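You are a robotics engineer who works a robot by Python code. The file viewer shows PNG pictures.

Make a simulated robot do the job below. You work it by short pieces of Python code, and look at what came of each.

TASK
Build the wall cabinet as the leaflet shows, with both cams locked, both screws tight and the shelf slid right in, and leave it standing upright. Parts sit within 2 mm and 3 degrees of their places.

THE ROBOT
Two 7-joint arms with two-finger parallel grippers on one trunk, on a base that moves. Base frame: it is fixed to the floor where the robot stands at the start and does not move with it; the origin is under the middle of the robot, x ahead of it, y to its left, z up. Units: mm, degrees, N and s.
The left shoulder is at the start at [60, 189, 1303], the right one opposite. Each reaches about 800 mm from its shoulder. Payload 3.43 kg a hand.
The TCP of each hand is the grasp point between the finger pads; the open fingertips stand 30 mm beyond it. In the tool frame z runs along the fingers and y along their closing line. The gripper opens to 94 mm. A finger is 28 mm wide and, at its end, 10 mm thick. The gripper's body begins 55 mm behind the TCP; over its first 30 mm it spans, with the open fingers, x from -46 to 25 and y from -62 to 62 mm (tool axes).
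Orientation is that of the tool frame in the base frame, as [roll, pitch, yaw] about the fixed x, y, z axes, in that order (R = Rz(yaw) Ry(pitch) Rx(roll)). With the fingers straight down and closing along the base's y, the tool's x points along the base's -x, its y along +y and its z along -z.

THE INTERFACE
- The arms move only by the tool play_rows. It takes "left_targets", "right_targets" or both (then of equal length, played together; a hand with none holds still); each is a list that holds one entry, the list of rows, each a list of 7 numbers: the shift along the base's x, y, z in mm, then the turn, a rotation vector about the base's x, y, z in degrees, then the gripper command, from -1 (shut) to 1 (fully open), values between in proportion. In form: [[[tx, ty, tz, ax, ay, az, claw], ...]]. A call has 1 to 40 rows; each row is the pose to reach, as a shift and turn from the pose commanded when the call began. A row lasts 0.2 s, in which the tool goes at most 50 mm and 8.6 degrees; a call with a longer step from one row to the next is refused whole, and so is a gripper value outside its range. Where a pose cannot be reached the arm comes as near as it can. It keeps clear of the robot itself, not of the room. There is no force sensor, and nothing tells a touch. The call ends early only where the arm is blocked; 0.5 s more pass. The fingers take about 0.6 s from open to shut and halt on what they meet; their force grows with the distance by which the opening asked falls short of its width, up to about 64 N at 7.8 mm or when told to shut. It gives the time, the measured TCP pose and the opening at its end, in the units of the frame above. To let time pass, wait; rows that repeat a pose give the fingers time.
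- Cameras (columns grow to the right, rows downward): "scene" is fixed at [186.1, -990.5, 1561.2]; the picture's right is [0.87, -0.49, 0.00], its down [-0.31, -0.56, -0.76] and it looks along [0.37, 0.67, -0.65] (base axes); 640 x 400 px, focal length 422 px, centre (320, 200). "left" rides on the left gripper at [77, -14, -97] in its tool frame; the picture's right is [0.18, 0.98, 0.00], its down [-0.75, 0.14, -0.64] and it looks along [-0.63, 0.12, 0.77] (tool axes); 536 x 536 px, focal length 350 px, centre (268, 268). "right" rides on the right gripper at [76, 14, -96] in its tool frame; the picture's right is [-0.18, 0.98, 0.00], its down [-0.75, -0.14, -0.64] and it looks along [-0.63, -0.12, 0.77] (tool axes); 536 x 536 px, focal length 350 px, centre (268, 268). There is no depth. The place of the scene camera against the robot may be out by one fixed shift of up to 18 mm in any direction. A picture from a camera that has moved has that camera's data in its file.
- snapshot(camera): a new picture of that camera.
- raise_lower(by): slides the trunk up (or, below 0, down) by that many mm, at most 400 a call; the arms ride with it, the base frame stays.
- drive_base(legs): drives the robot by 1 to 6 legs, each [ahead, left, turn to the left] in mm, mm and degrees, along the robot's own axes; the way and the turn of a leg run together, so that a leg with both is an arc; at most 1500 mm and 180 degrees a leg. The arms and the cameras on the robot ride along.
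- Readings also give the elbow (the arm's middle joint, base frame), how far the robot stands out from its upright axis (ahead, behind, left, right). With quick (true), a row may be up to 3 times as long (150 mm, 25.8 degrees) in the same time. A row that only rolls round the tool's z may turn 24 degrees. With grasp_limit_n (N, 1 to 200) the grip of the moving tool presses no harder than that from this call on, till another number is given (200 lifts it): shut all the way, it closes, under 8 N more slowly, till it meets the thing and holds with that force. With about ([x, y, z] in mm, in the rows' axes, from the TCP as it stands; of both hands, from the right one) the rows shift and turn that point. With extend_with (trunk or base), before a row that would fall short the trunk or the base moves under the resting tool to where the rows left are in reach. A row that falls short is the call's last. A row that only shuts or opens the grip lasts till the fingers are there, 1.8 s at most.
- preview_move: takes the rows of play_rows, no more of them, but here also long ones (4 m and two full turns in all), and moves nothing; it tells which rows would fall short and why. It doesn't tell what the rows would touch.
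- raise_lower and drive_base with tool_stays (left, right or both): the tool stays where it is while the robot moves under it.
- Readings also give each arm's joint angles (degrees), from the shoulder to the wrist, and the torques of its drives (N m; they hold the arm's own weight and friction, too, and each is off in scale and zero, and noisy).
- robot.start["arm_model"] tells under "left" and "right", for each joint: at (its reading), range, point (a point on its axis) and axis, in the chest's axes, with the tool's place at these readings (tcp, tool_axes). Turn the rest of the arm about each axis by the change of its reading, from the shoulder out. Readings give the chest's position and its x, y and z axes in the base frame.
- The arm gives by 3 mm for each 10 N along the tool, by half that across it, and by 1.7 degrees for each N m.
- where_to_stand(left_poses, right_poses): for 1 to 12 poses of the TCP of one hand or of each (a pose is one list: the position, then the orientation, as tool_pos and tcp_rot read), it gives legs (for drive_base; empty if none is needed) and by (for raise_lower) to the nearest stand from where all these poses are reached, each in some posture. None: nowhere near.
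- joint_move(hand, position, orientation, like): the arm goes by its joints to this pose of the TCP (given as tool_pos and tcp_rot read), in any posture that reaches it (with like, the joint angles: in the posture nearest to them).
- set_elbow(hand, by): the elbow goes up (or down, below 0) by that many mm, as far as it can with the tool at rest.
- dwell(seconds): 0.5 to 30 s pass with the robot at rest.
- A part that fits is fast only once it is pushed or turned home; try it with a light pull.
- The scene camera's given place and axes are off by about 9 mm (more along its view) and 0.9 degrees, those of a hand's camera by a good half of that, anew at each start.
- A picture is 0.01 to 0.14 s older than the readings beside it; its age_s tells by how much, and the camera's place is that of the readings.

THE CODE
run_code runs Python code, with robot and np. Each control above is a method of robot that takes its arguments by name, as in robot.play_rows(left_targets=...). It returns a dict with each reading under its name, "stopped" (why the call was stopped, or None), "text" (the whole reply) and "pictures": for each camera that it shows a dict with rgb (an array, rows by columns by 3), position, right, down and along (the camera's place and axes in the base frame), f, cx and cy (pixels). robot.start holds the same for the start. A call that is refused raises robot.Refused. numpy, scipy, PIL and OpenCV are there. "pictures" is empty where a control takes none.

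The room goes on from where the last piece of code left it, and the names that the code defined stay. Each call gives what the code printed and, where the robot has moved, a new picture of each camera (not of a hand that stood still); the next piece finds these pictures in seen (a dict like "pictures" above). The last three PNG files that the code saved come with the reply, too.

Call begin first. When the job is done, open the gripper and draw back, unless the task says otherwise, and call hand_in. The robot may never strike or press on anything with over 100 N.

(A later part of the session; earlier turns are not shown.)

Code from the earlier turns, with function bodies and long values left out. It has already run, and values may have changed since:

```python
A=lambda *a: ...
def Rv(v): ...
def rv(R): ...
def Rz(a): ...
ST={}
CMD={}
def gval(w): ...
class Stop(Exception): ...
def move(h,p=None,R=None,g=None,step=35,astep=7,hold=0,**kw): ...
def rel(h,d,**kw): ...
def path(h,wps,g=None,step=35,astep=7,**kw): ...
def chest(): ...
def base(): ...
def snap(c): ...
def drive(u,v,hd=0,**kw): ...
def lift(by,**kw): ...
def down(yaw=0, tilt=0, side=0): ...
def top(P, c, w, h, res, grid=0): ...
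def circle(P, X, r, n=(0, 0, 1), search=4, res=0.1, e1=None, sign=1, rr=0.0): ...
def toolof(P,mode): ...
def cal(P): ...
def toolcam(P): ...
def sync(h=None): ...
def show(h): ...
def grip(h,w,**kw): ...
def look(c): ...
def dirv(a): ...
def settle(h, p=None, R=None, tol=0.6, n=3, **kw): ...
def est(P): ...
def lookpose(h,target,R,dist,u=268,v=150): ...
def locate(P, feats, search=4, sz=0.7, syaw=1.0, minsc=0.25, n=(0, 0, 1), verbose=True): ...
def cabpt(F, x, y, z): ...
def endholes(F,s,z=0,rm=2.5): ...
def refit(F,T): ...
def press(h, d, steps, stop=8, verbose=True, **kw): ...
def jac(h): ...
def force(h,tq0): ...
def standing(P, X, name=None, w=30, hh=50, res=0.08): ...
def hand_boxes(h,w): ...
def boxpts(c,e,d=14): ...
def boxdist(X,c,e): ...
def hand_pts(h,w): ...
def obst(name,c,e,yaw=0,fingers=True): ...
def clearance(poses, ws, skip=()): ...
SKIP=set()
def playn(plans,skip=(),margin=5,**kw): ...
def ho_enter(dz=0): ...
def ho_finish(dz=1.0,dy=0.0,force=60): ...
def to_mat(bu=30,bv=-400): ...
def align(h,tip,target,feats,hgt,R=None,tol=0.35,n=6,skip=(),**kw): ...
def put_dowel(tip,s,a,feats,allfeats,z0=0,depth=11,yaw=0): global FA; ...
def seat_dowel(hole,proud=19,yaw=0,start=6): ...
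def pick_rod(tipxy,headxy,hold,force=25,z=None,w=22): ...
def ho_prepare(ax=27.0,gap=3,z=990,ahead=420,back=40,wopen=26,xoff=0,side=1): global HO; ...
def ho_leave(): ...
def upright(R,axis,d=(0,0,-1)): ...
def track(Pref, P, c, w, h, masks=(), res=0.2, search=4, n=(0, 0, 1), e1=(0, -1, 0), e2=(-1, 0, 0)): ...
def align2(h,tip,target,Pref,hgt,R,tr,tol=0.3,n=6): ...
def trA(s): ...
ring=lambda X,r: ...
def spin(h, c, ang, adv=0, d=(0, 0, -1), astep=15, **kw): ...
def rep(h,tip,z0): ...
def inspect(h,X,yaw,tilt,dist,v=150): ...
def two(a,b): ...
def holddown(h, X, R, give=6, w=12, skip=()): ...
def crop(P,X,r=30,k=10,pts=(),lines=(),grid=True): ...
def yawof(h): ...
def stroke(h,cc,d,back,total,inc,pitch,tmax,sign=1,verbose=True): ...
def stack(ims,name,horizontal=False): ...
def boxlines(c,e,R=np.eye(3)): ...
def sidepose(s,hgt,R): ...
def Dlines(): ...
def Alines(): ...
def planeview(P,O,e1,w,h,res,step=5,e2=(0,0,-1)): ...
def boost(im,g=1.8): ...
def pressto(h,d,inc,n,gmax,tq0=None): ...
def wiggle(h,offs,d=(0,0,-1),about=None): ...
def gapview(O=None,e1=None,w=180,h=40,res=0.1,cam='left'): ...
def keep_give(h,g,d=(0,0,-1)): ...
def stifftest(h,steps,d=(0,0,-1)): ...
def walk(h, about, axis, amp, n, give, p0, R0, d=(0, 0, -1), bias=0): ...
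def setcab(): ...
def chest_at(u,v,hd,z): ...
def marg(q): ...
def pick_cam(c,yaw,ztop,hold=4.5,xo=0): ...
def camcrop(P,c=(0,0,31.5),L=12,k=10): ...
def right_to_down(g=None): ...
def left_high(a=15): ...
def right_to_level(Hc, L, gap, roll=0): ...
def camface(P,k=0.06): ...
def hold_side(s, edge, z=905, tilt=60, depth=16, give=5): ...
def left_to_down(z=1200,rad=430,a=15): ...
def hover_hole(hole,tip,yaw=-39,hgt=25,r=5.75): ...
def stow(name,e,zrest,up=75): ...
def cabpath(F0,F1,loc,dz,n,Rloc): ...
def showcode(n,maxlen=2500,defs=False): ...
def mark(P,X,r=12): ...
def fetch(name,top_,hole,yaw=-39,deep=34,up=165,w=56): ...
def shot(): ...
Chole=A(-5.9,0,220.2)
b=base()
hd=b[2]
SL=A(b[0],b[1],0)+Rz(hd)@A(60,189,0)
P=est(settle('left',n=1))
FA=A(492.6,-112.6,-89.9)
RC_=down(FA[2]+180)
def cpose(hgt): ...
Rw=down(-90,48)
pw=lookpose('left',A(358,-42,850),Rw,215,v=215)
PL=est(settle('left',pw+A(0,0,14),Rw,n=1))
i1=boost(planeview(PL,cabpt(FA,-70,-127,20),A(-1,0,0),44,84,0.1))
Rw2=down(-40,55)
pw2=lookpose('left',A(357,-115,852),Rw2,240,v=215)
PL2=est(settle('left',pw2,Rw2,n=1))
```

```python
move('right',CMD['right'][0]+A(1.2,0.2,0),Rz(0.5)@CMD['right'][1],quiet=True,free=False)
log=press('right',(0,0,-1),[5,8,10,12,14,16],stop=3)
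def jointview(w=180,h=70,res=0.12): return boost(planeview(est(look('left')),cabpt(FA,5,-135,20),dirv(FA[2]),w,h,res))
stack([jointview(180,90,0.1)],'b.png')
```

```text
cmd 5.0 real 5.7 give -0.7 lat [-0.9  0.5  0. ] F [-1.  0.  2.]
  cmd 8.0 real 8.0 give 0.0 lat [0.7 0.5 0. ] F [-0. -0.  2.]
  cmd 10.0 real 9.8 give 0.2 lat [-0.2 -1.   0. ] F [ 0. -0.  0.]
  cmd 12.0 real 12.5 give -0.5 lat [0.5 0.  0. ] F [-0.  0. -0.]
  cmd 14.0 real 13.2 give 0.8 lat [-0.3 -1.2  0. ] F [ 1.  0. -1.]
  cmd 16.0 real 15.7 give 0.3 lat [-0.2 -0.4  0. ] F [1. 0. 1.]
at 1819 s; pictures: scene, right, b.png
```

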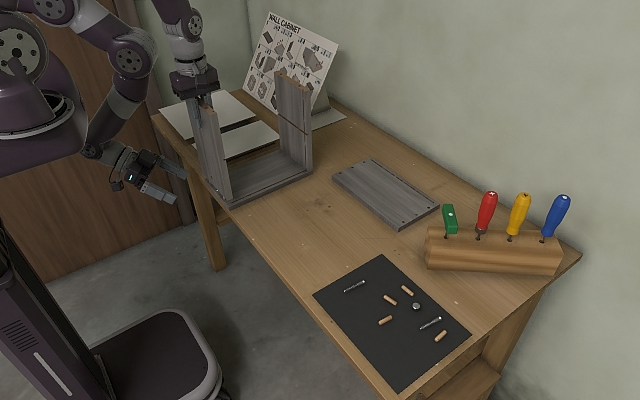

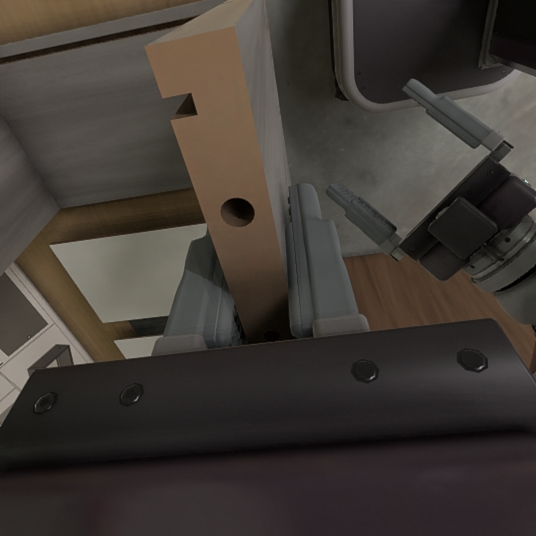

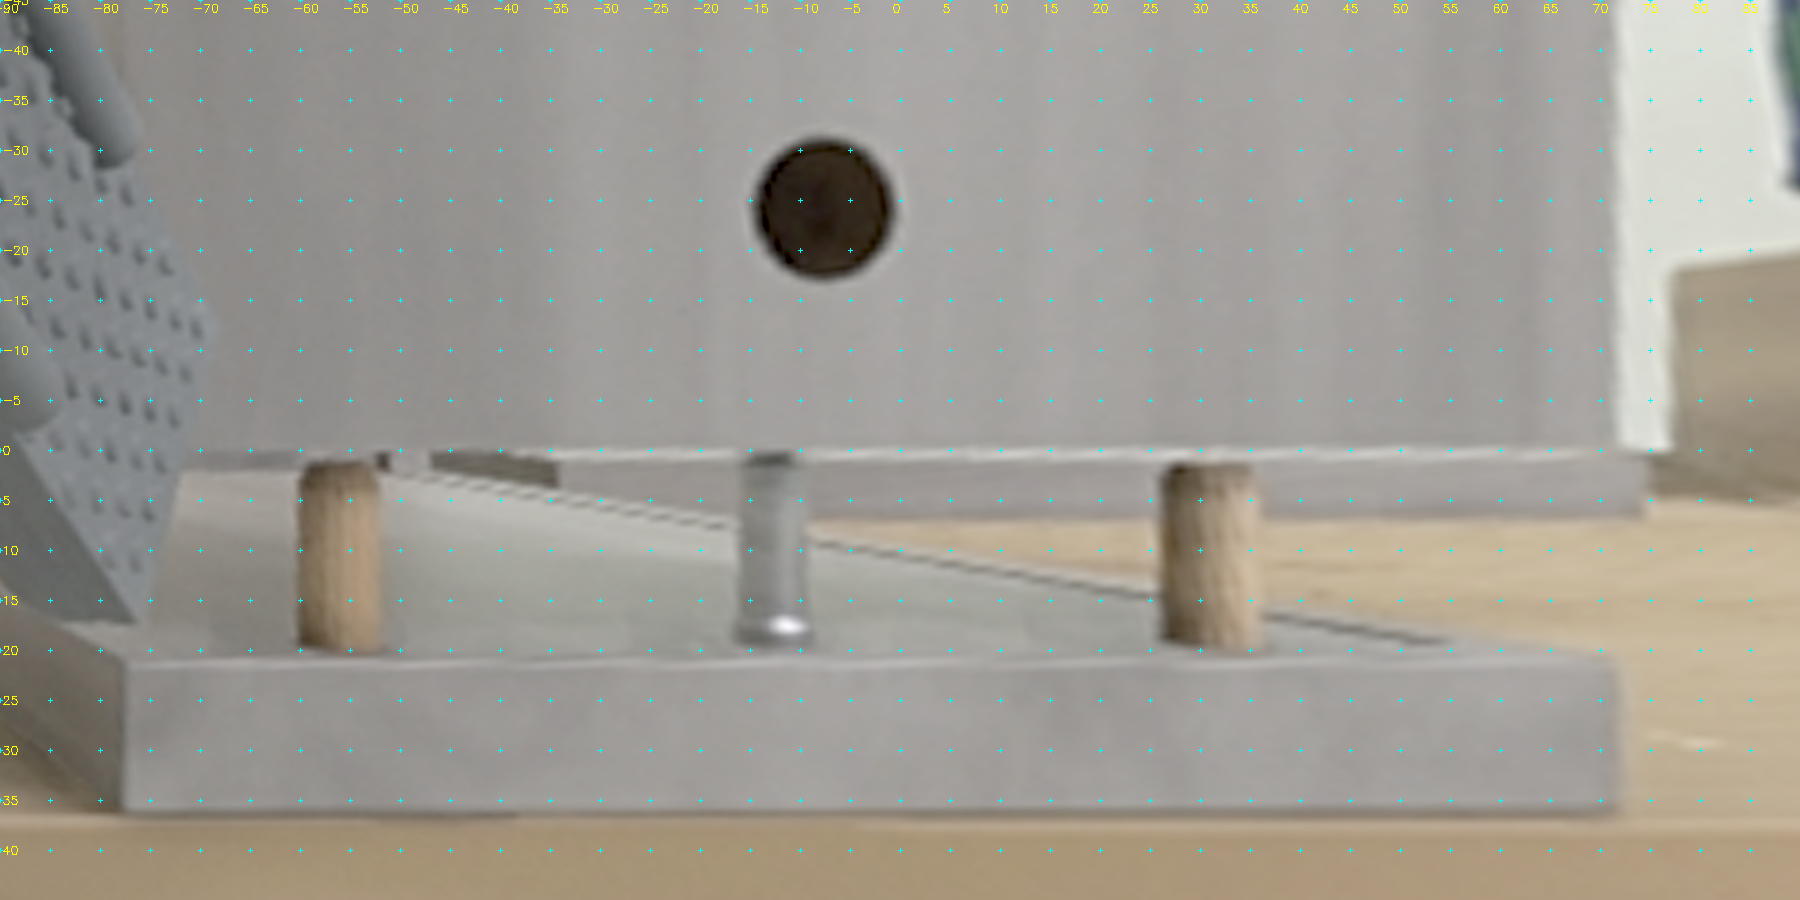

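```python
tq=A(ST['right_joint torques'])
pressto('right',(0,0,-1),2,4,3.5,tq); a=jointview(180,50)
pressto('right',(0,0,-1),3,9,15,tq)
stack([a,jointview(180,50)],'b.png')
```

```text
pos 1073.5 give 0.6 w 20.3 lat [-0.4  0.3  0. ] [-1.  0. -1.]
  pos 1071.2 give 0.4 w 20.3 lat [-0.6 -1.2  0. ] [-1.  0. -3.]
  pos 1070.8 give 1.9 w 20.3 lat [-0.8 -1.5  0. ] [-1.  0. -6.]
  pos 1070.3 give 3.4 w 20.3 lat [-1.  -1.6  0. ] [ -2.   1. -10.]
  pos 1069.1 give 5.2 w 20.3 lat [-1.  -0.3  0. ] [ -1.  -2. -12.]
  pos 1067.7 give 6.8 w 20.3 lat [-1.3 -0.4  0. ] [  0.  -1. -18.]
  pos 1066.2 give 8.3 w 20.3 lat [-0.9 -0.2  0. ] [  0.  -1. -21.]
  pos 1066.0 give 11.1 w 20.3 lat [-0.8  0.1  0. ] [  1.   3. -26.]
  pos 1065.5 give 13.6 w 20.3 lat [-0.8 -0.1  0. ] [  1.   4. -32.]
  pos 1064.0 give 15.1 w 20.3 lat [-1.1 -0.5  0. ] [  3.   3. -37.]
at 1824 s; pictures: scene, right, b.png
```

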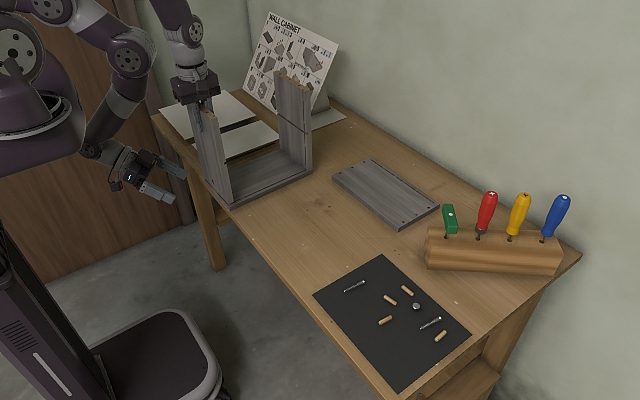

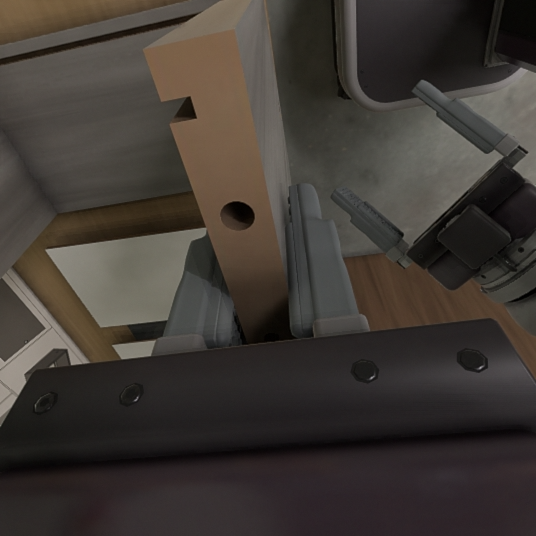

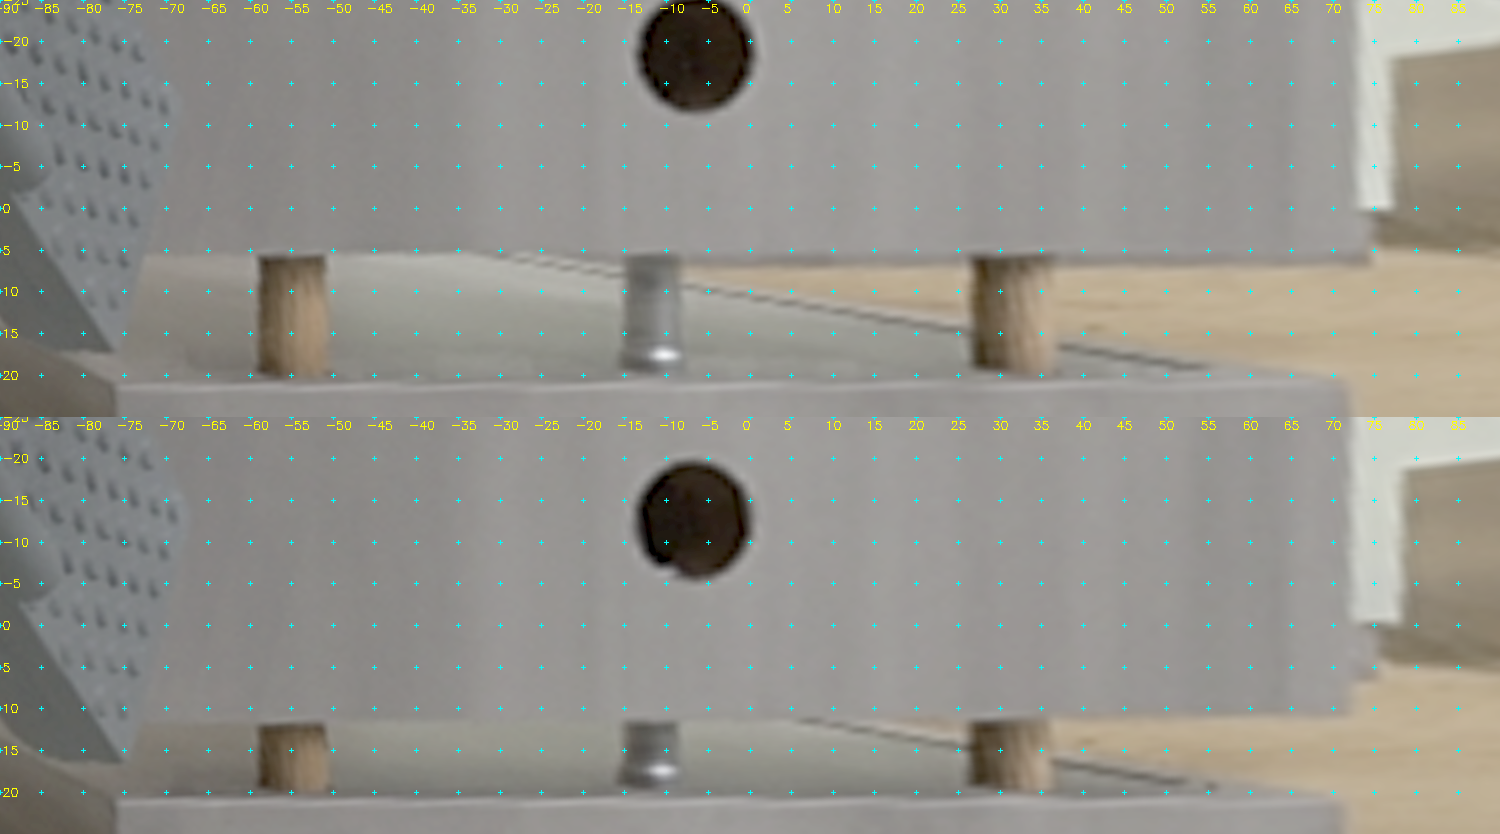

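```python
Jc=cabpt(FA,0,-127,0); m,Rm=toolof(snap('right'),'avg'); R0=CMD['right'][1].copy(); p0=A(CMD['right'][0][0]-0.5,m[1],0)
walk('right',Jc,(1,0,0),0.7,14,17,p0,R0)
stack([jointview(180,50)],'b.png')
```

```text
0 1062.4 rot 1.00 lat [-0.5 -0.9  0. ] | 1061.8 rot -0.04 lat [-1.   1.5  0. ]
1 1060.9 rot 0.75 lat [-0.6  0.3  0. ] | 1061.5 rot -0.13 lat [-1.3  0.9  0. ]
2 1059.5 rot 0.58 lat [-1.2  0.3  0. ] | 1059.2 rot -0.03 lat [-0.4  1.3  0. ]
3 1059.4 rot 0.64 lat [-1.4 -0.4  0. ] | 1058.5 rot 0.08 lat [-0.8  0.6  0. ]
4 1057.7 rot 0.74 lat [-1.2  0.3  0. ] | 1057.7 rot 0.06 lat [-1.   1.3  0. ]
5 1056.8 rot 0.81 lat [-0.5 -0.3  0. ] | 1056.8 rot -0.03 lat [-1.4  1.3  0. ]
6 1055.5 rot 0.64 lat [-1.2 -0.3  0. ] | 1055.8 rot 0.08 lat [-1.4  1.7  0. ]
7 1055.5 rot 0.69 lat [-0.8  0.6  0. ] | 1054.9 rot 0.02 lat [-0.5  0.3  0. ]
8 1054.3 rot 0.72 lat [-1.  0.  0.] | 1053.5 rot 0.13 lat [-1.1  1.2  0. ]
9 1053.5 rot 0.80 lat [-0.1  1.1  0. ] | 1052.7 rot 0.05 lat [-1.1  1.4  0. ]
10 1052.5 rot 0.66 lat [-0.7  0.9  0. ] | 1051.8 rot -0.04 lat [-1.2  0.5  0. ]
11 1051.5 rot 0.58 lat [-1.1  0.5  0. ] | 1050.6 rot 0.02 lat [-0.9  1.1  0. ]
12 1050.2 rot 0.75 lat [0.1 0.3 0. ] | 1049.8 rot 0.17 lat [-1.2  0.6  0. ]
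13 1049.9 rot 0.75 lat [-0.5  0.4  0. ] | 1049.7 rot 0.20 lat [-1.1  0.7  0. ]
at 1841 s; pictures: scene, right, b.png
```

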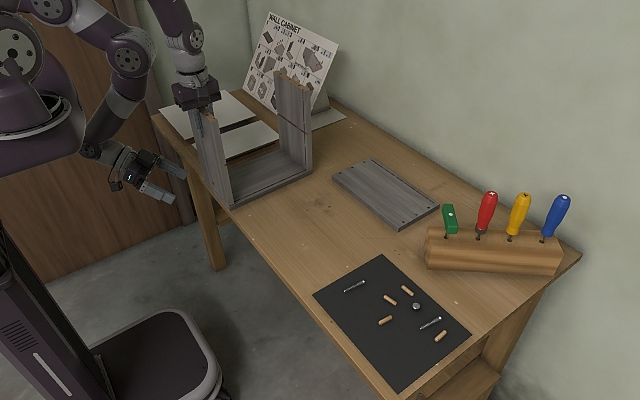

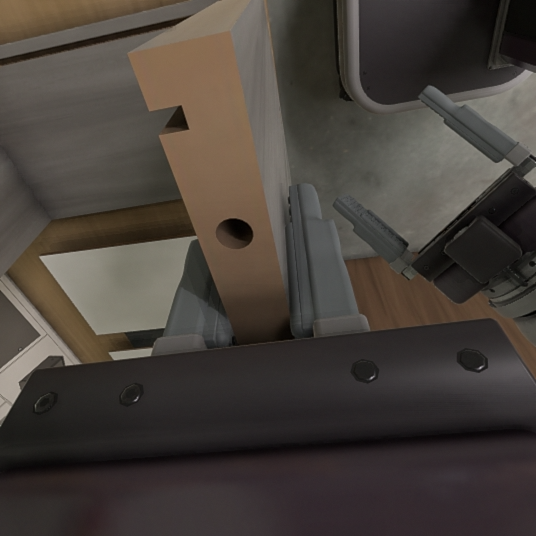

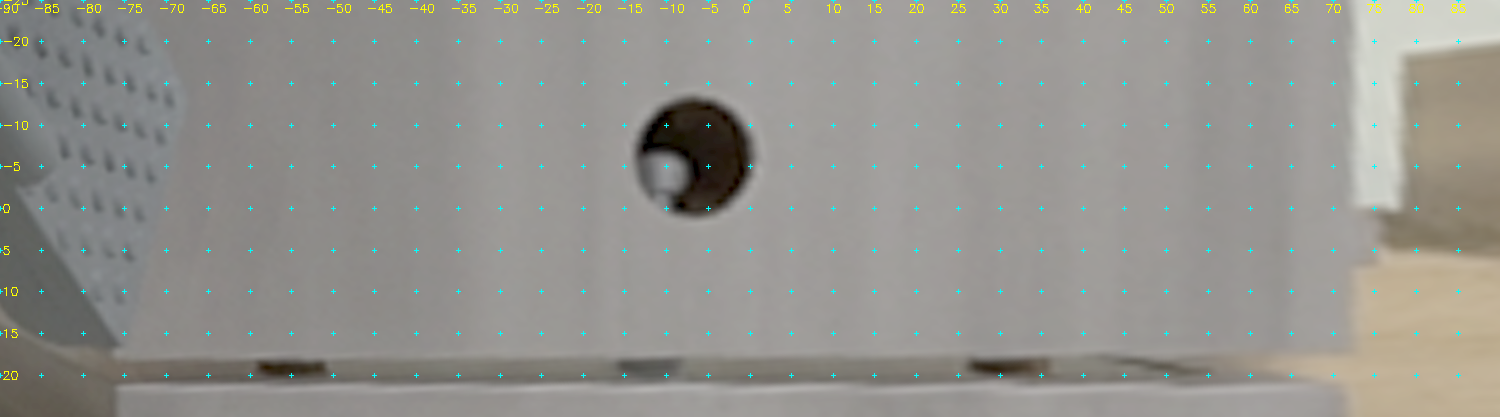

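```python
m,Rm=toolof(snap('right'),'avg'); R0=Rv(A(0.4,0,0))@R0; p0=A(p0[0]-0.5,m[1],0)
walk('right',Jc,(1,0,0),0.8,12,17,p0,R0)
stack([jointview(180,50)],'b.png')
```

```text
0 1048.0 rot 0.56 lat [-0.4  0.4  0. ] | 1048.4 rot 0.23 lat [-0.   0.6  0. ]
NOTE ['stopped in row 1 (right hand): the arm was blocked; the commanded pose is now the measured one']
STOPPED stopped in row 1 (right hand): the arm was blocked; the commanded pose is now the measured one
right t=1842.8 p [ 368.3 -119.2 1047.3] rpy [-179.7    1.3  -89.2] w 20.3 | m-c [ 2.4  1.5 16. ] [ 0.2 -0.3  0.3] q [-24  31  41  92   3  16 -69]
Traceback (most recent call last):
  File "code202", line 3, in <module>
    walk('right',Jc,(1,0,0),0.8,12,17,p0,R0)
    ~~~~^^^^^^^^^^^^^^^^^^^^^^^^^^^^^^^^^^^^
  File "code117", line 8, in walk
    Q=Rv(axis*(s*amp+bias)); move(h,A(about)+Q@(c-A(about)),Q@R0,quiet=True,free=False,tol=40,step=6)
                             ~~~~^^^^^^^^^^^^^^^^^^^^^^^^^^^^^^^^^^^^^^^^^^^^^^^^^^^^^^^^^^^^^^^^^^^^
Stop: stopped in row 1 (right hand): the arm was blocked; the commanded pose is now the measured one
at 1843 s; pictures: scene, right, left
```

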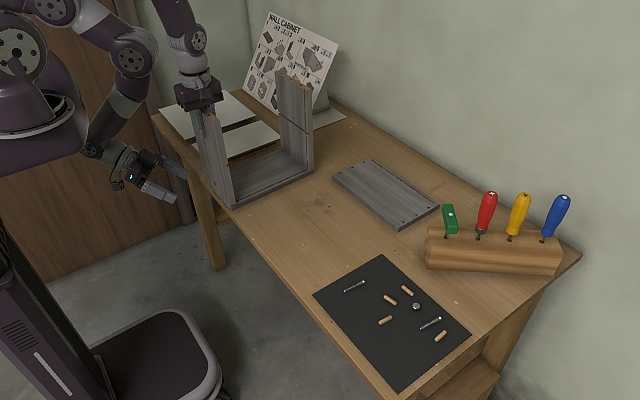

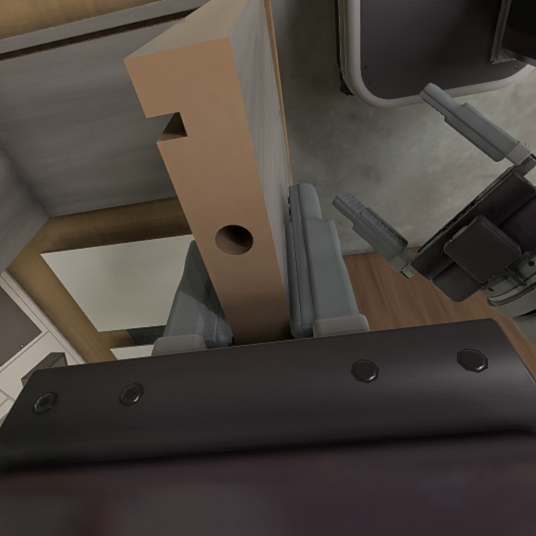

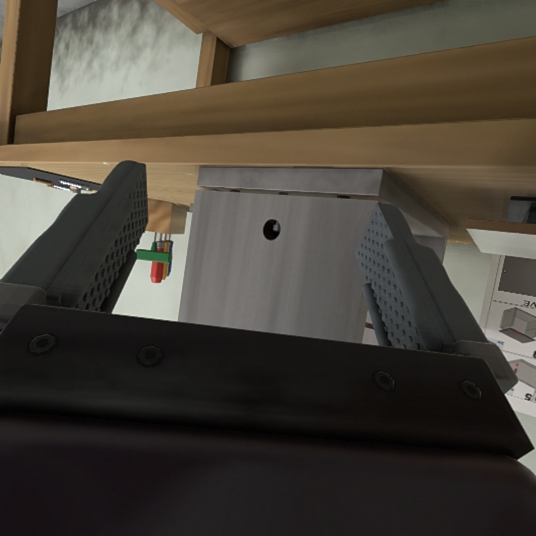

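```python
sync('right'); FA=A(FA[0]+2.5,FA[1]+1,FA[2]); Jc=cabpt(FA,0,-127,0)
m,Rm=toolof(snap('right'),'avg'); R0=Rm.copy(); p0=A(m[0],m[1],0); print(m,rv(Rm@RC_.T))
move('right',m-A(0,0,2),R0,quiet=True,free=False); pressto('right',(0,0,-1),4,4,12)
walk('right',Jc,(1,0,0),0.7,10,15,p0,R0,bias=-0.15)
stack([jointview(180,50)],'b.png')
```

```text
[ 368.4  -118.94 1047.53] [ 1.22 -0.31  0.6 ]
  pos 1047.9 give 6.4 w 20.4 lat [0.4 0.6 0. ] 
  pos 1047.0 give 9.5 w 20.4 lat [0.6 0.3 0. ] 
  pos 1046.3 give 12.8 w 20.4 lat [0.3 0.  0. ] 
0 1046.6 rot 0.56 lat [-0.1  0.9  0. ] | 1046.4 rot -0.25 lat [1.2 1.8 0. ]
1 1045.9 rot 0.38 lat [1.1 1.1 0. ] | 1045.0 rot -0.21 lat [0.7 1.  0. ]
2 1044.5 rot 0.34 lat [0.9 1.3 0. ] | 1044.8 rot -0.17 lat [0.2 2.  0. ]
3 1044.1 rot 0.36 lat [0.3 1.8 0. ] | 1043.2 rot -0.52 lat [0.9 0.9 0. ]
4 1043.5 rot 0.09 lat [0.8 1.6 0. ] | 1042.2 rot -0.19 lat [0.  1.8 0. ]
5 1041.7 rot 0.28 lat [-0.1  2.   0. ] | 1042.6 rot 0.00 lat [0.6 2.5 0. ]
6 1042.6 rot 0.27 lat [0.9 2.  0. ] | 1042.0 rot -0.28 lat [0.7 1.8 0. ]
7 1040.8 rot 0.13 lat [0.4 2.8 0. ] | 1040.6 rot -0.47 lat [0.4 0.4 0. ]
8 1040.3 rot 0.06 lat [0.5 1.3 0. ] | 1038.8 rot -0.34 lat [0.7 1.4 0. ]
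9 1038.6 rot 0.23 lat [1.1 1.3 0. ] | 1038.0 rot -0.34 lat [0.3 1.6 0. ]
at 1858 s; pictures: scene, right, b.png
```

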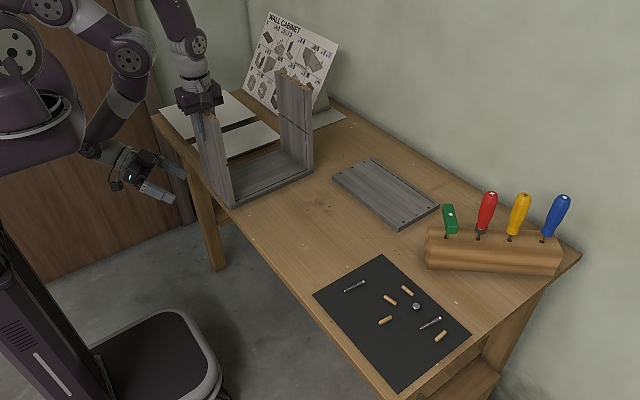

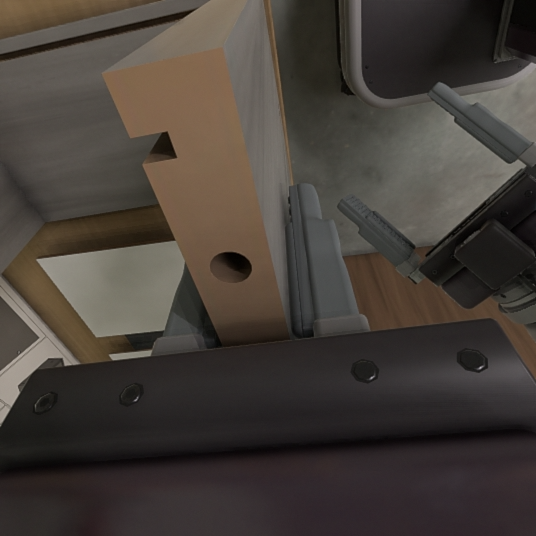

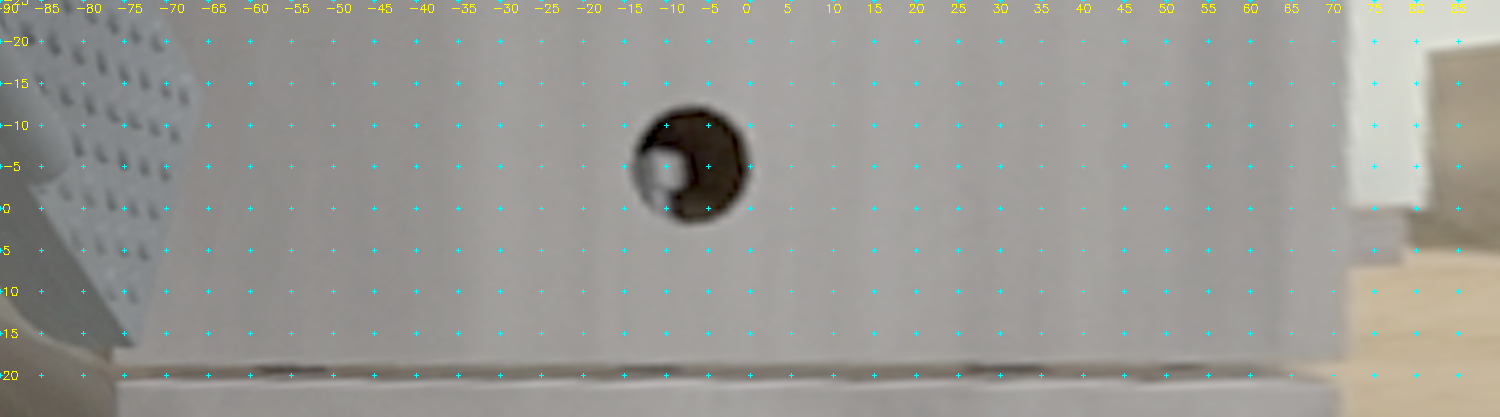

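```python
def regrip(z):
    m,Rm=toolof(snap('right'),'avg'); move('right',m,Rm,quiet=True,free=False,tol=40,step=5); grip('right',30)
    settle('right',A(m[0],m[1],z),Rz(0.4)@RC_,step=8,n=2); grip('right',0,grasp_limit_n=200)
    m,Rm=toolof(snap('right'),'avg'); move('right',m,quiet=True,free=False); return m,CMD['right'][1].copy()
m,R0=regrip(1064); p0=A(m[0],m[1],0); print(m,ST['right_grip_width'])
pressto('right',(0,0,-1),4,4,12)
walk('right',Jc,(1,0,0),0.7,12,16,p0,R0)
stack([jointview(180,50)],'b.png')
```

```text
[ 369.95 -116.77 1064.18] 20.2
  pos 1063.9 give 3.7 w 20.2 lat [0.1 0.7 0. ] 
  pos 1063.8 give 7.6 w 20.2 lat [0.2 0.6 0. ] 
  pos 1063.6 give 11.5 w 20.2 lat [0.4 0.5 0. ] 
  pos 1063.4 give 15.2 w 20.2 lat [0.7 0.8 0. ] 
0 1062.4 rot 0.44 lat [-0.2  0.9  0. ] | 1062.3 rot -0.06 lat [-0.5  1.1  0. ]
1 1061.4 rot 0.24 lat [0.6 1.5 0. ] | 1060.9 rot 0.02 lat [0.1 1.1 0. ]
2 1061.1 rot 0.31 lat [0.3 0.6 0. ] | 1061.6 rot -0.00 lat [-1.4  0.5  0. ]
3 1060.8 rot 0.30 lat [-0.5  0.7  0. ] | 1061.0 rot -0.22 lat [-0.7  1.2  0. ]
4 1061.1 rot 0.26 lat [-0.2  1.5  0. ] | 1060.8 rot -0.02 lat [-0.5  1.4  0. ]
5 1060.5 rot 0.15 lat [-0.3  1.8  0. ] | 1059.8 rot -0.32 lat [-0.3  1.7  0. ]
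6 1059.5 rot 0.20 lat [0.1 1.7 0. ] | 1059.5 rot -0.22 lat [-0.3  1.4  0. ]
7 1058.8 rot 0.23 lat [-0.3  0.9  0. ] | 1058.9 rot -0.20 lat [-0.2  1.5  0. ]
8 1058.8 rot 0.15 lat [-0.3  1.5  0. ] | 1057.9 rot -0.11 lat [-0.2  1.5  0. ]
9 1058.2 rot 0.26 lat [-0.1  1.4  0. ] | 1056.4 rot -0.18 lat [-0.   1.5  0. ]
10 1056.5 rot 0.07 lat [-0.2  1.5  0. ] | 1057.4 rot -0.18 lat [0.6 1.6 0. ]
11 1056.5 rot 0.20 lat [-0.7  1.2  0. ] | 1055.7 rot -0.12 lat [-0.6  0.9  0. ]
at 1879 s; pictures: scene, right, b.png
```

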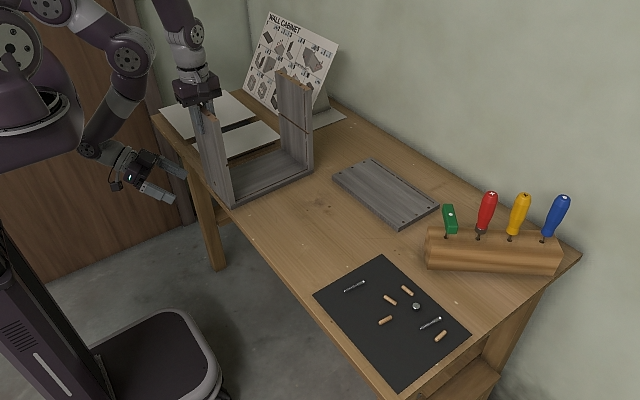

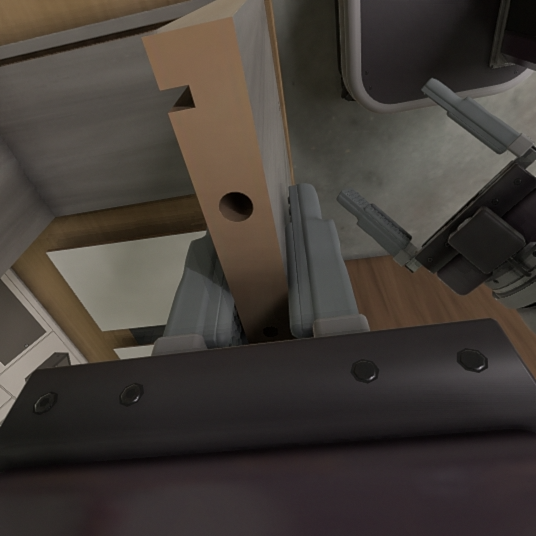

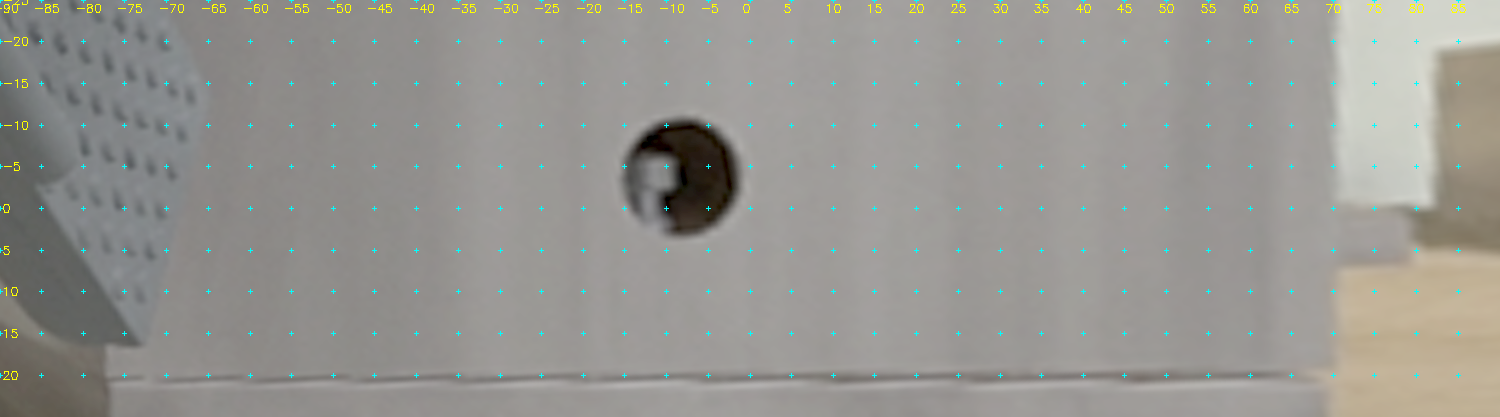

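```python
m,Rm=toolof(snap('right'),'avg'); p0=A(p0[0],m[1],0)
walk('right',Jc,(1,0,0),0.7,10,16,p0,R0,bias=0.3)
m,Rm=toolof(snap('right'),'avg'); move('right',m-A(0,0,1),Rm,quiet=True,free=False,tol=40,step=5)
stack([jointview(180,50,0.1)],'b.png')
```

```text
0 1055.3 rot 0.44 lat [-0.5 -0.2  0. ] | 1055.3 rot 0.10 lat [-0.2 -0.   0. ]
1 1054.0 rot 0.59 lat [-0.5 -0.2  0. ] | 1054.4 rot 0.18 lat [ 0.3 -0.2  0. ]
2 1053.8 rot 0.60 lat [ 0.4 -0.1  0. ] | 1054.1 rot 0.20 lat [-0.3  0.3  0. ]
3 1053.3 rot 0.64 lat [0.6 0.3 0. ] | 1052.7 rot 0.08 lat [-0.1 -0.3  0. ]
4 1052.6 rot 0.44 lat [0.5 0.  0. ] | 1051.8 rot 0.27 lat [-0.7 -0.3  0. ]
5 1052.3 rot 0.49 lat [-0.4  0.5  0. ] | 1052.0 rot 0.07 lat [-0.4 -0.3  0. ]
6 1051.5 rot 0.81 lat [-0.6  0.5  0. ] | 1051.9 rot 0.22 lat [-0.1  1.   0. ]
7 1050.6 rot 0.53 lat [-0.   1.1  0. ] | 1051.1 rot 0.22 lat [-0.5 -0.2  0. ]
8 1050.7 rot 0.63 lat [ 0.4 -0.3  0. ] | 1049.8 rot 0.17 lat [-0.2  0.4  0. ]
9 1049.4 rot 0.71 lat [-0.9  0.6  0. ] | 1049.3 rot 0.27 lat [-0.3  0.4  0. ]
at 1892 s; pictures: scene, right, b.png
```

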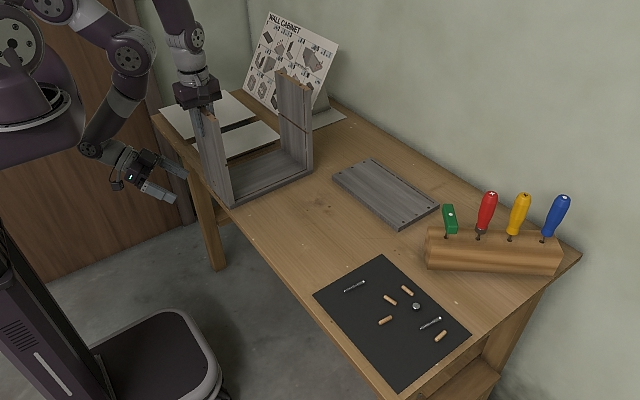

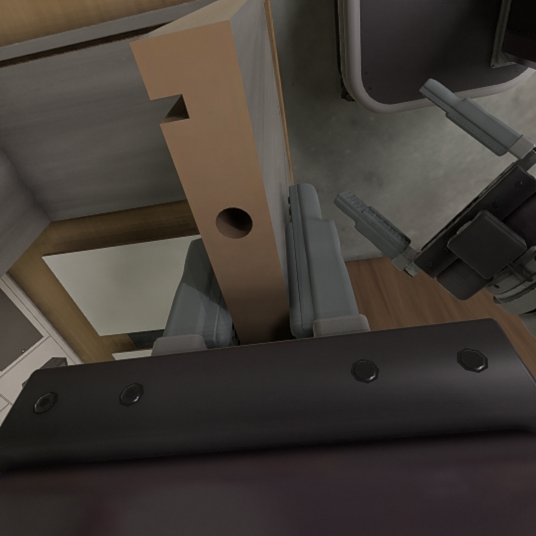

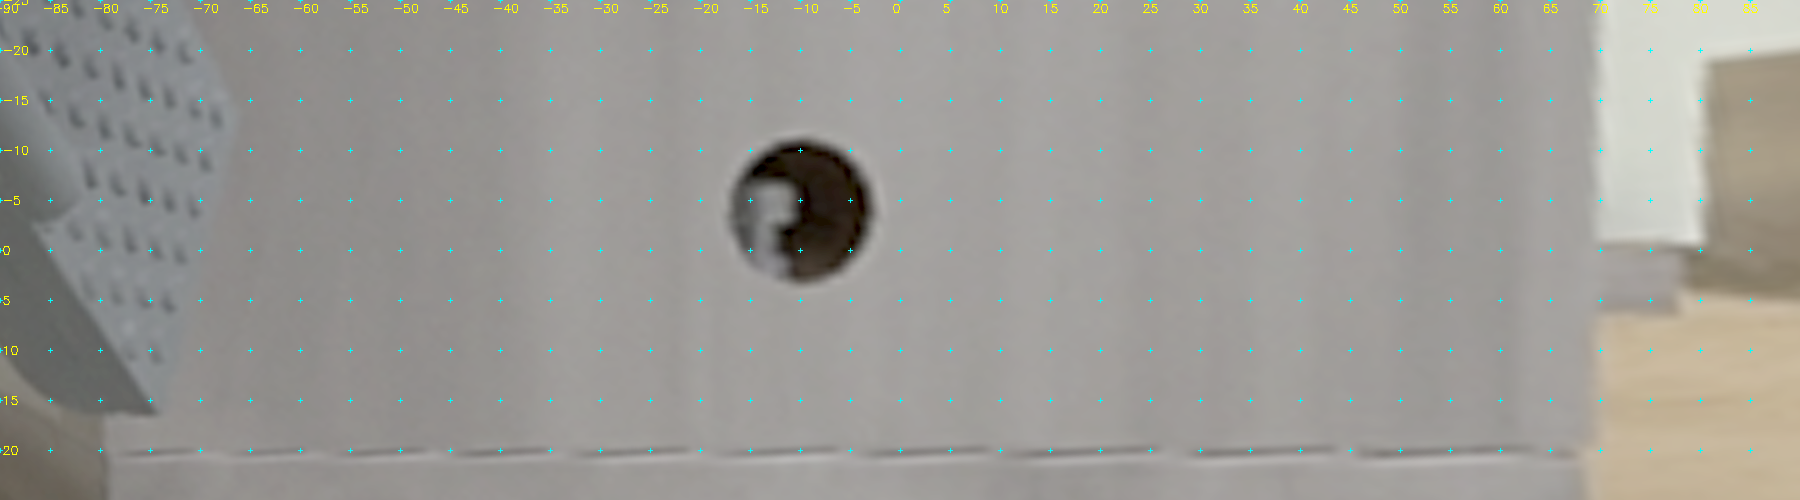

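```python
grip('right',50); rel('right',[0,0,90],quiet=True,step=15)
move('right',CMD['right'][0]+A(20,-20,30),RC_,quiet=True); P=est(settle('right',n=1))
T=locate(P,endholes(FA,-1,250)+endholes(FA,1,250),search=7); FA=refit(FA,T); print(FA)
def setcab():
    obst('A',cabpt(FA,5,0,-8),(75,135,8),FA[2]); obst('side',cabpt(FA,5,127,125),(75,8,125),FA[2]); obst('side2',cabpt(FA,5,-127,125),(75,8,125),FA[2])
setcab(); SKIP.clear()
b=base(); move('left',A(b[0]+255,b[1]+200,915),down(-20,52),quiet=True); move('left',A(b[0]+250,b[1]+235,930),down(-10,50),g=gval(12),quiet=True)
move('right',A(400,-300,1160),down(30),quiet=True)
drive(0,-330,0); lift(1310-chest()[0][2]); show('left')
CAM2=A(526.6,-699.6,833)
move('right',A(500,-620,1000),down(-90),g=gval(40),quiet=True); move('right',A(505,-700,930),down(-170),quiet=True); show('right')
Pc=est(settle('right',A(505,-700,885),down(-180),step=12)); show('right')
print(circle(Pc,CAM2,7.5,sign=-1,search=4))
stack([boost(top(Pc,CAM2,80,60,0.08,5))],'cam.png')
```

```text
locate n=3 shift [-0.49  2.21 -0.76] yaw 0.18 res px 0.08 sc [0.93, 1.13, 1.31]
[ 494.6  -108.98  -89.72]
base [   0.3  -338.23    0.2 ] None stands out [465.0, 262.0, 512.0, 275.0]
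chest [  -0.4  -334.11 1309.9 ] None
left t=1904.9 p [250.6 -99.8 874.8] rpy [-179.8   50.2  170. ] w 12.3 | m-c [0. 0. 0.] [0. 0. 0.] q [ 63  89  32 110 -49 -77 -51]
right t=1911.8 p [ 504.2 -702.4  929.6] rpy [179.7   0.   10. ] w 40.3 | m-c [-0.2 -0.7 -0.1] [-0.1 -0.   0. ] q [ 22  67  20  62   0  31 148]
right t=1914.0 p [ 505.3 -699.5  885.4] rpy [-180.    -0.    -0.3] w 40.3 | m-c [0.2 0.3 0.2] [ 0.  -0.  -0.2] q [ 22  75  18  56   0  31 159]
(array([ 525.55, -699.65,  833.  ]), 1.2114320993423462, 7.5)
at 1914 s; pictures: scene, right, left, cam.png
```

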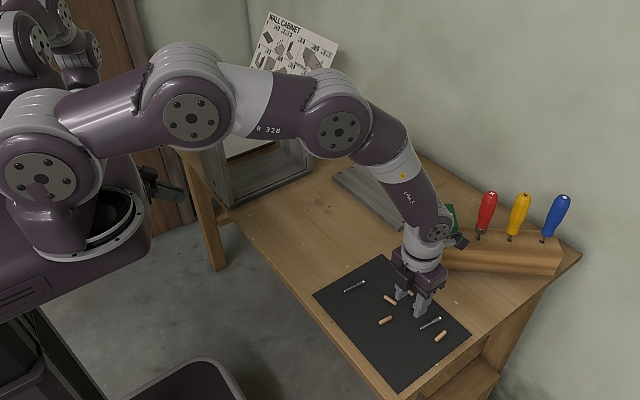

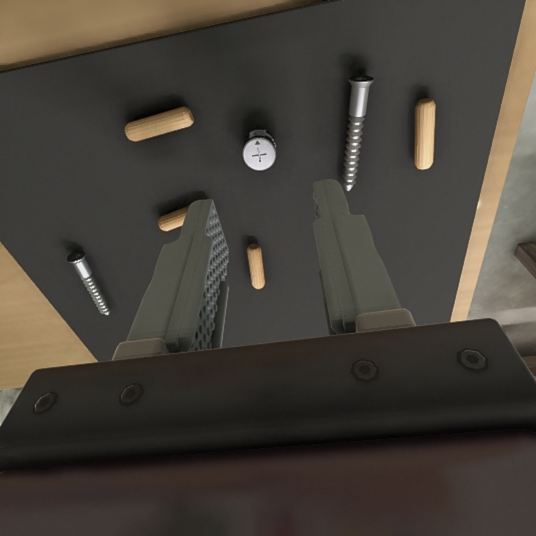

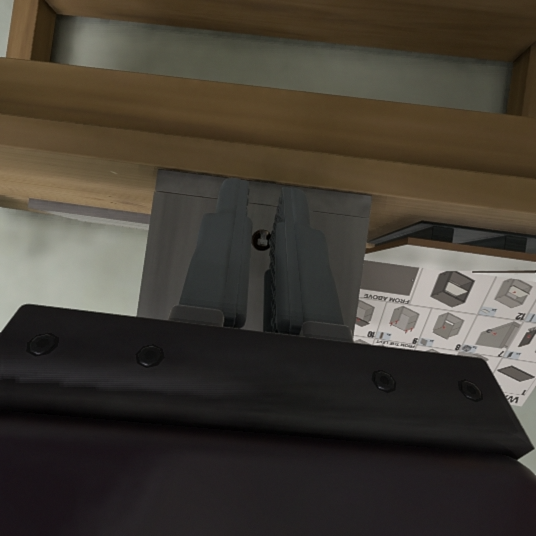

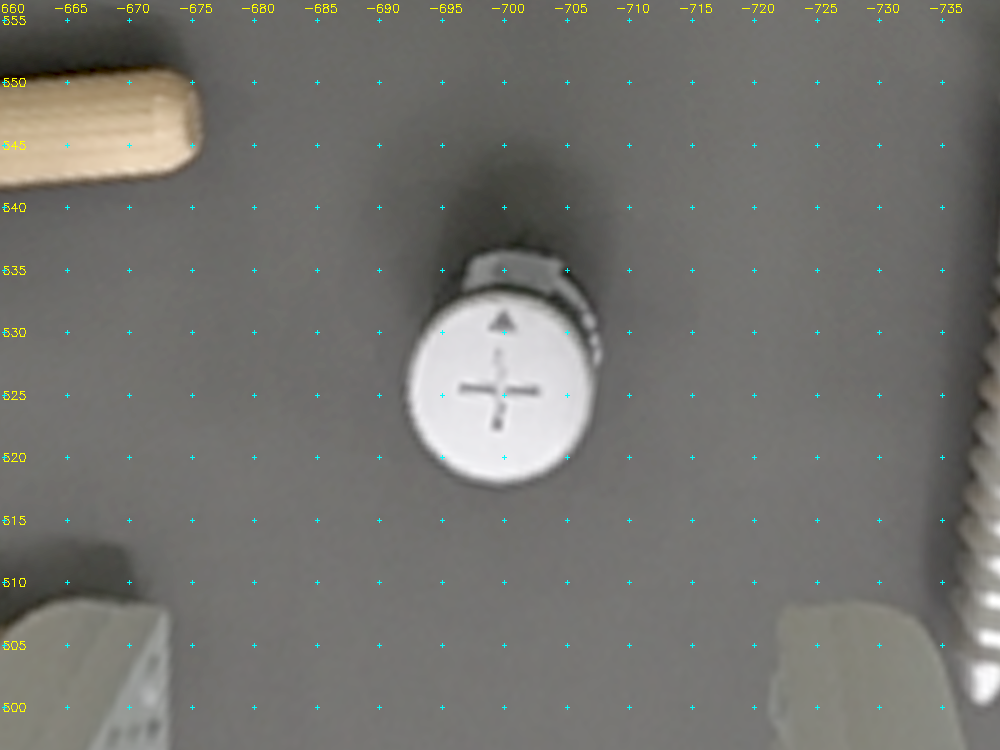

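```python
Q0,Q1,Q2=pick_cam((525.5,-699.6),-182.5,833.0,xo=0.5)
stack([boost(camcrop(P,k=7)) for P in (Q0,Q1,Q2)],'cam.png',horizontal=True)
if ST['right_grip_width']<10: raise Stop('no cam')
b=base(); move('right',A(490,-660,1000),down(-100),quiet=True); move('right',A(b[0]+400,b[1]-189,1000),down(0),quiet=True)
drive(-150,-300,0); lift(1360-chest()[0][2])
drive(-150,78,-35); show('left'); show('right')
```

```text
(array([ 525.05, -700.05,  833.  ]), 1.53538978099823, 7.5)
corr [-1.25 -0.03  0.  ] [ 0.8  -0.42  0.61]
[-0.41  0.85  0.66]
width 12.8
width 12.7
base [-157.23 -297.14    0.4 ] None stands out [447.0, 252.0, 513.0, 255.0]
chest [-153.39 -297.82 1358.6 ] None
base [-143.66   86.92  -35.  ] None stands out [447.0, 262.0, 513.0, 265.0]
left t=1936.4 p [195.2 131.6 925.7] rpy [-179.9   50.3  134.6] w 12.3 | m-c [0. 0. 0.] [0. 0. 0.] q [ 63  89  33 111 -49 -77 -51]
right t=1936.4 p [  68.5 -301.6 1050.9] rpy [179.9   0.  144.5] w 12.7 | m-c [0. 0. 0.] [0. 0. 0.] q [ 1 34 36 98  1 12 -1]
at 1936 s; pictures: scene, right, left, cam.png
```

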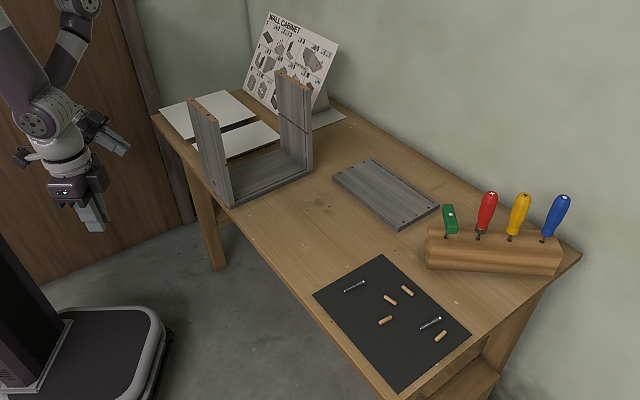

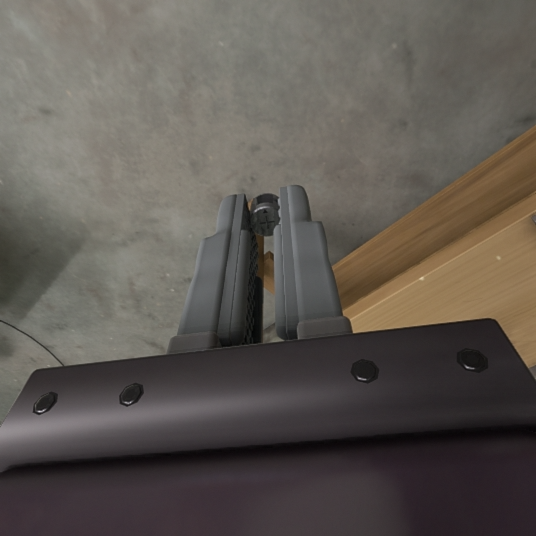

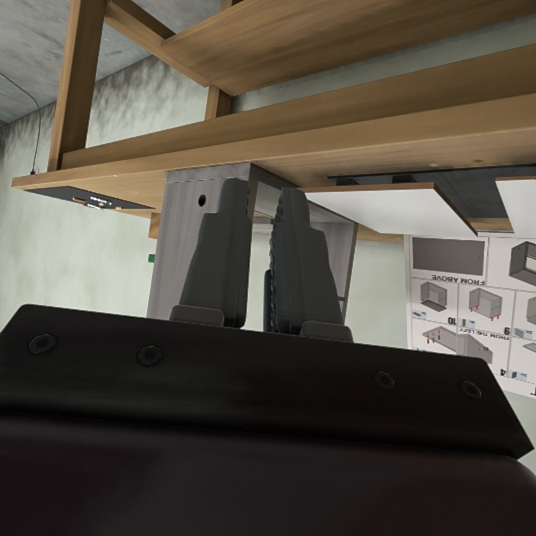

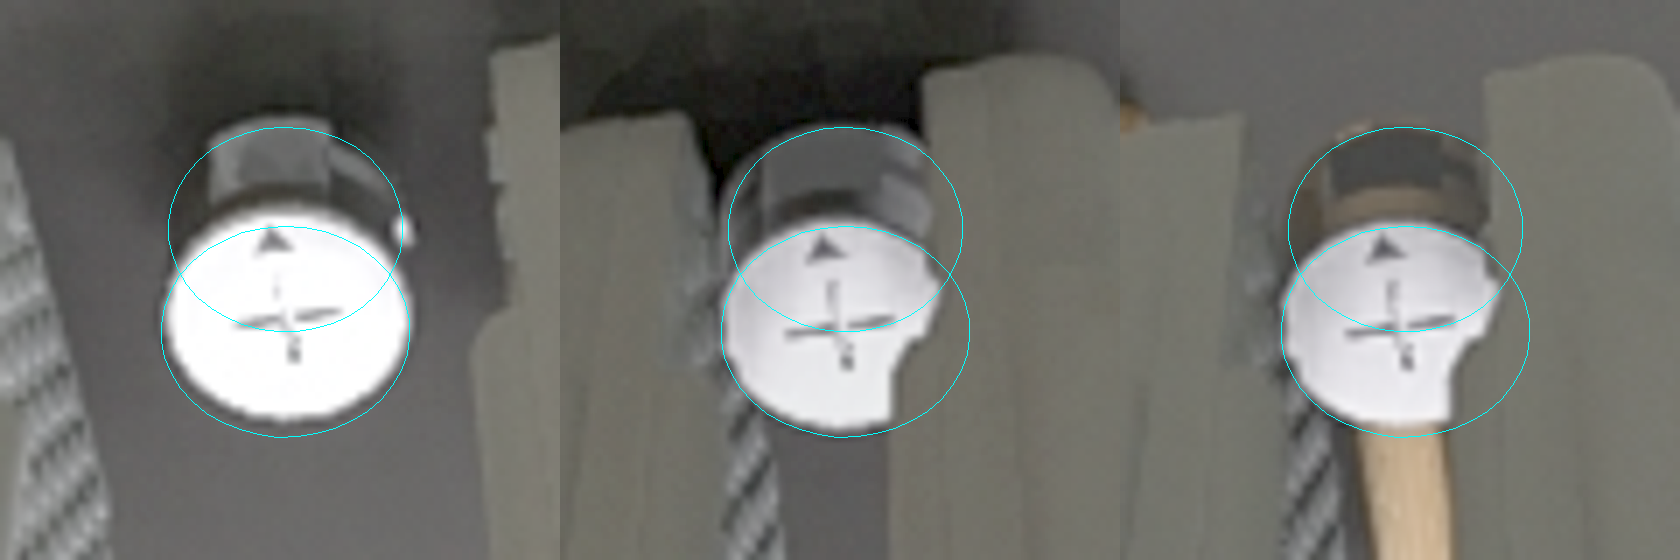

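```python
b=base(); hd=b[2]; S=A(b[0],b[1],0)+Rz(hd)@A(60,-189,0)
move('right',S+dirv(hd)*430+A(0,0,1020),down(hd,45),quiet=True); show('right')
lift(-120)
move('right',A(215,-185,880),down(-10,75),quiet=True)
move('left',A(250,75,890),down(-50,55),quiet=True)
RL=down(FA[2]+90,90); Hc=cabpt(FA,0,-135,24); dU=dirv(FA[2]+90); print(Hc)
PR0=est(settle('right',Hc-RL@A(0,0,37.5+45),RL,step=25)); show('right')
move('left',A(300,25,885),down(-82,55),g=1.0,quiet=True); PL=est(settle('left',n=1))
PR=est(settle('right',Hc-RL@A(0,0,37.5+15),RL,step=10)); PL=est(look('left'))
p,R=PR['est']
a=boost(planeview(PL,p+R@A(0,0,40),A(-1,0,0),60,40,0.07))
stack([a,boost(crop(toolcam(PR),A(2,0,38),r=30,k=10,grid=False),2.2)],'cam.png',horizontal=True)
p0,R0_=PR0['est']; h0=circle(toolcam(PR0),A(0,0,83.5),7.5,n=(0,0,-1),e1=A(1,0,0),search=4,sign=1); hw=p0+R0_@h0[0]; print('hole',h0,hw,'cam end now',p+R@A(0.4,-0.3,37.5))
```

```text
right t=1938.2 p [ 149.9 -348.9 1019.8] rpy [-179.9   44.9  145. ] w 12.7 | m-c [ 0.2  0.  -0.1] [-0.  0. -0.] q [ -1  37  54  89   1 -45   0]
chest [-146.75   85.59 1229.2 ] None
[ 359.61 -109.65  859.8 ]
right t=1945.5 p [ 278.1 -110.7  859.6] rpy [-5.1 89.9 -4.6] w 12.7 | m-c [ 0.6 -0.4 -0.1] [-0.  -0.1  0.1] q [-33  77  56  48  -3 -91   0]
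hole (array([-0.05,  0.55, 83.5 ]), 1.3245958089828491, 7.5) [ 360.47 -109.48  858.93] cam end now [ 343.47 -109.62  859.53]
at 1949 s; pictures: scene, right, left, cam.png
```

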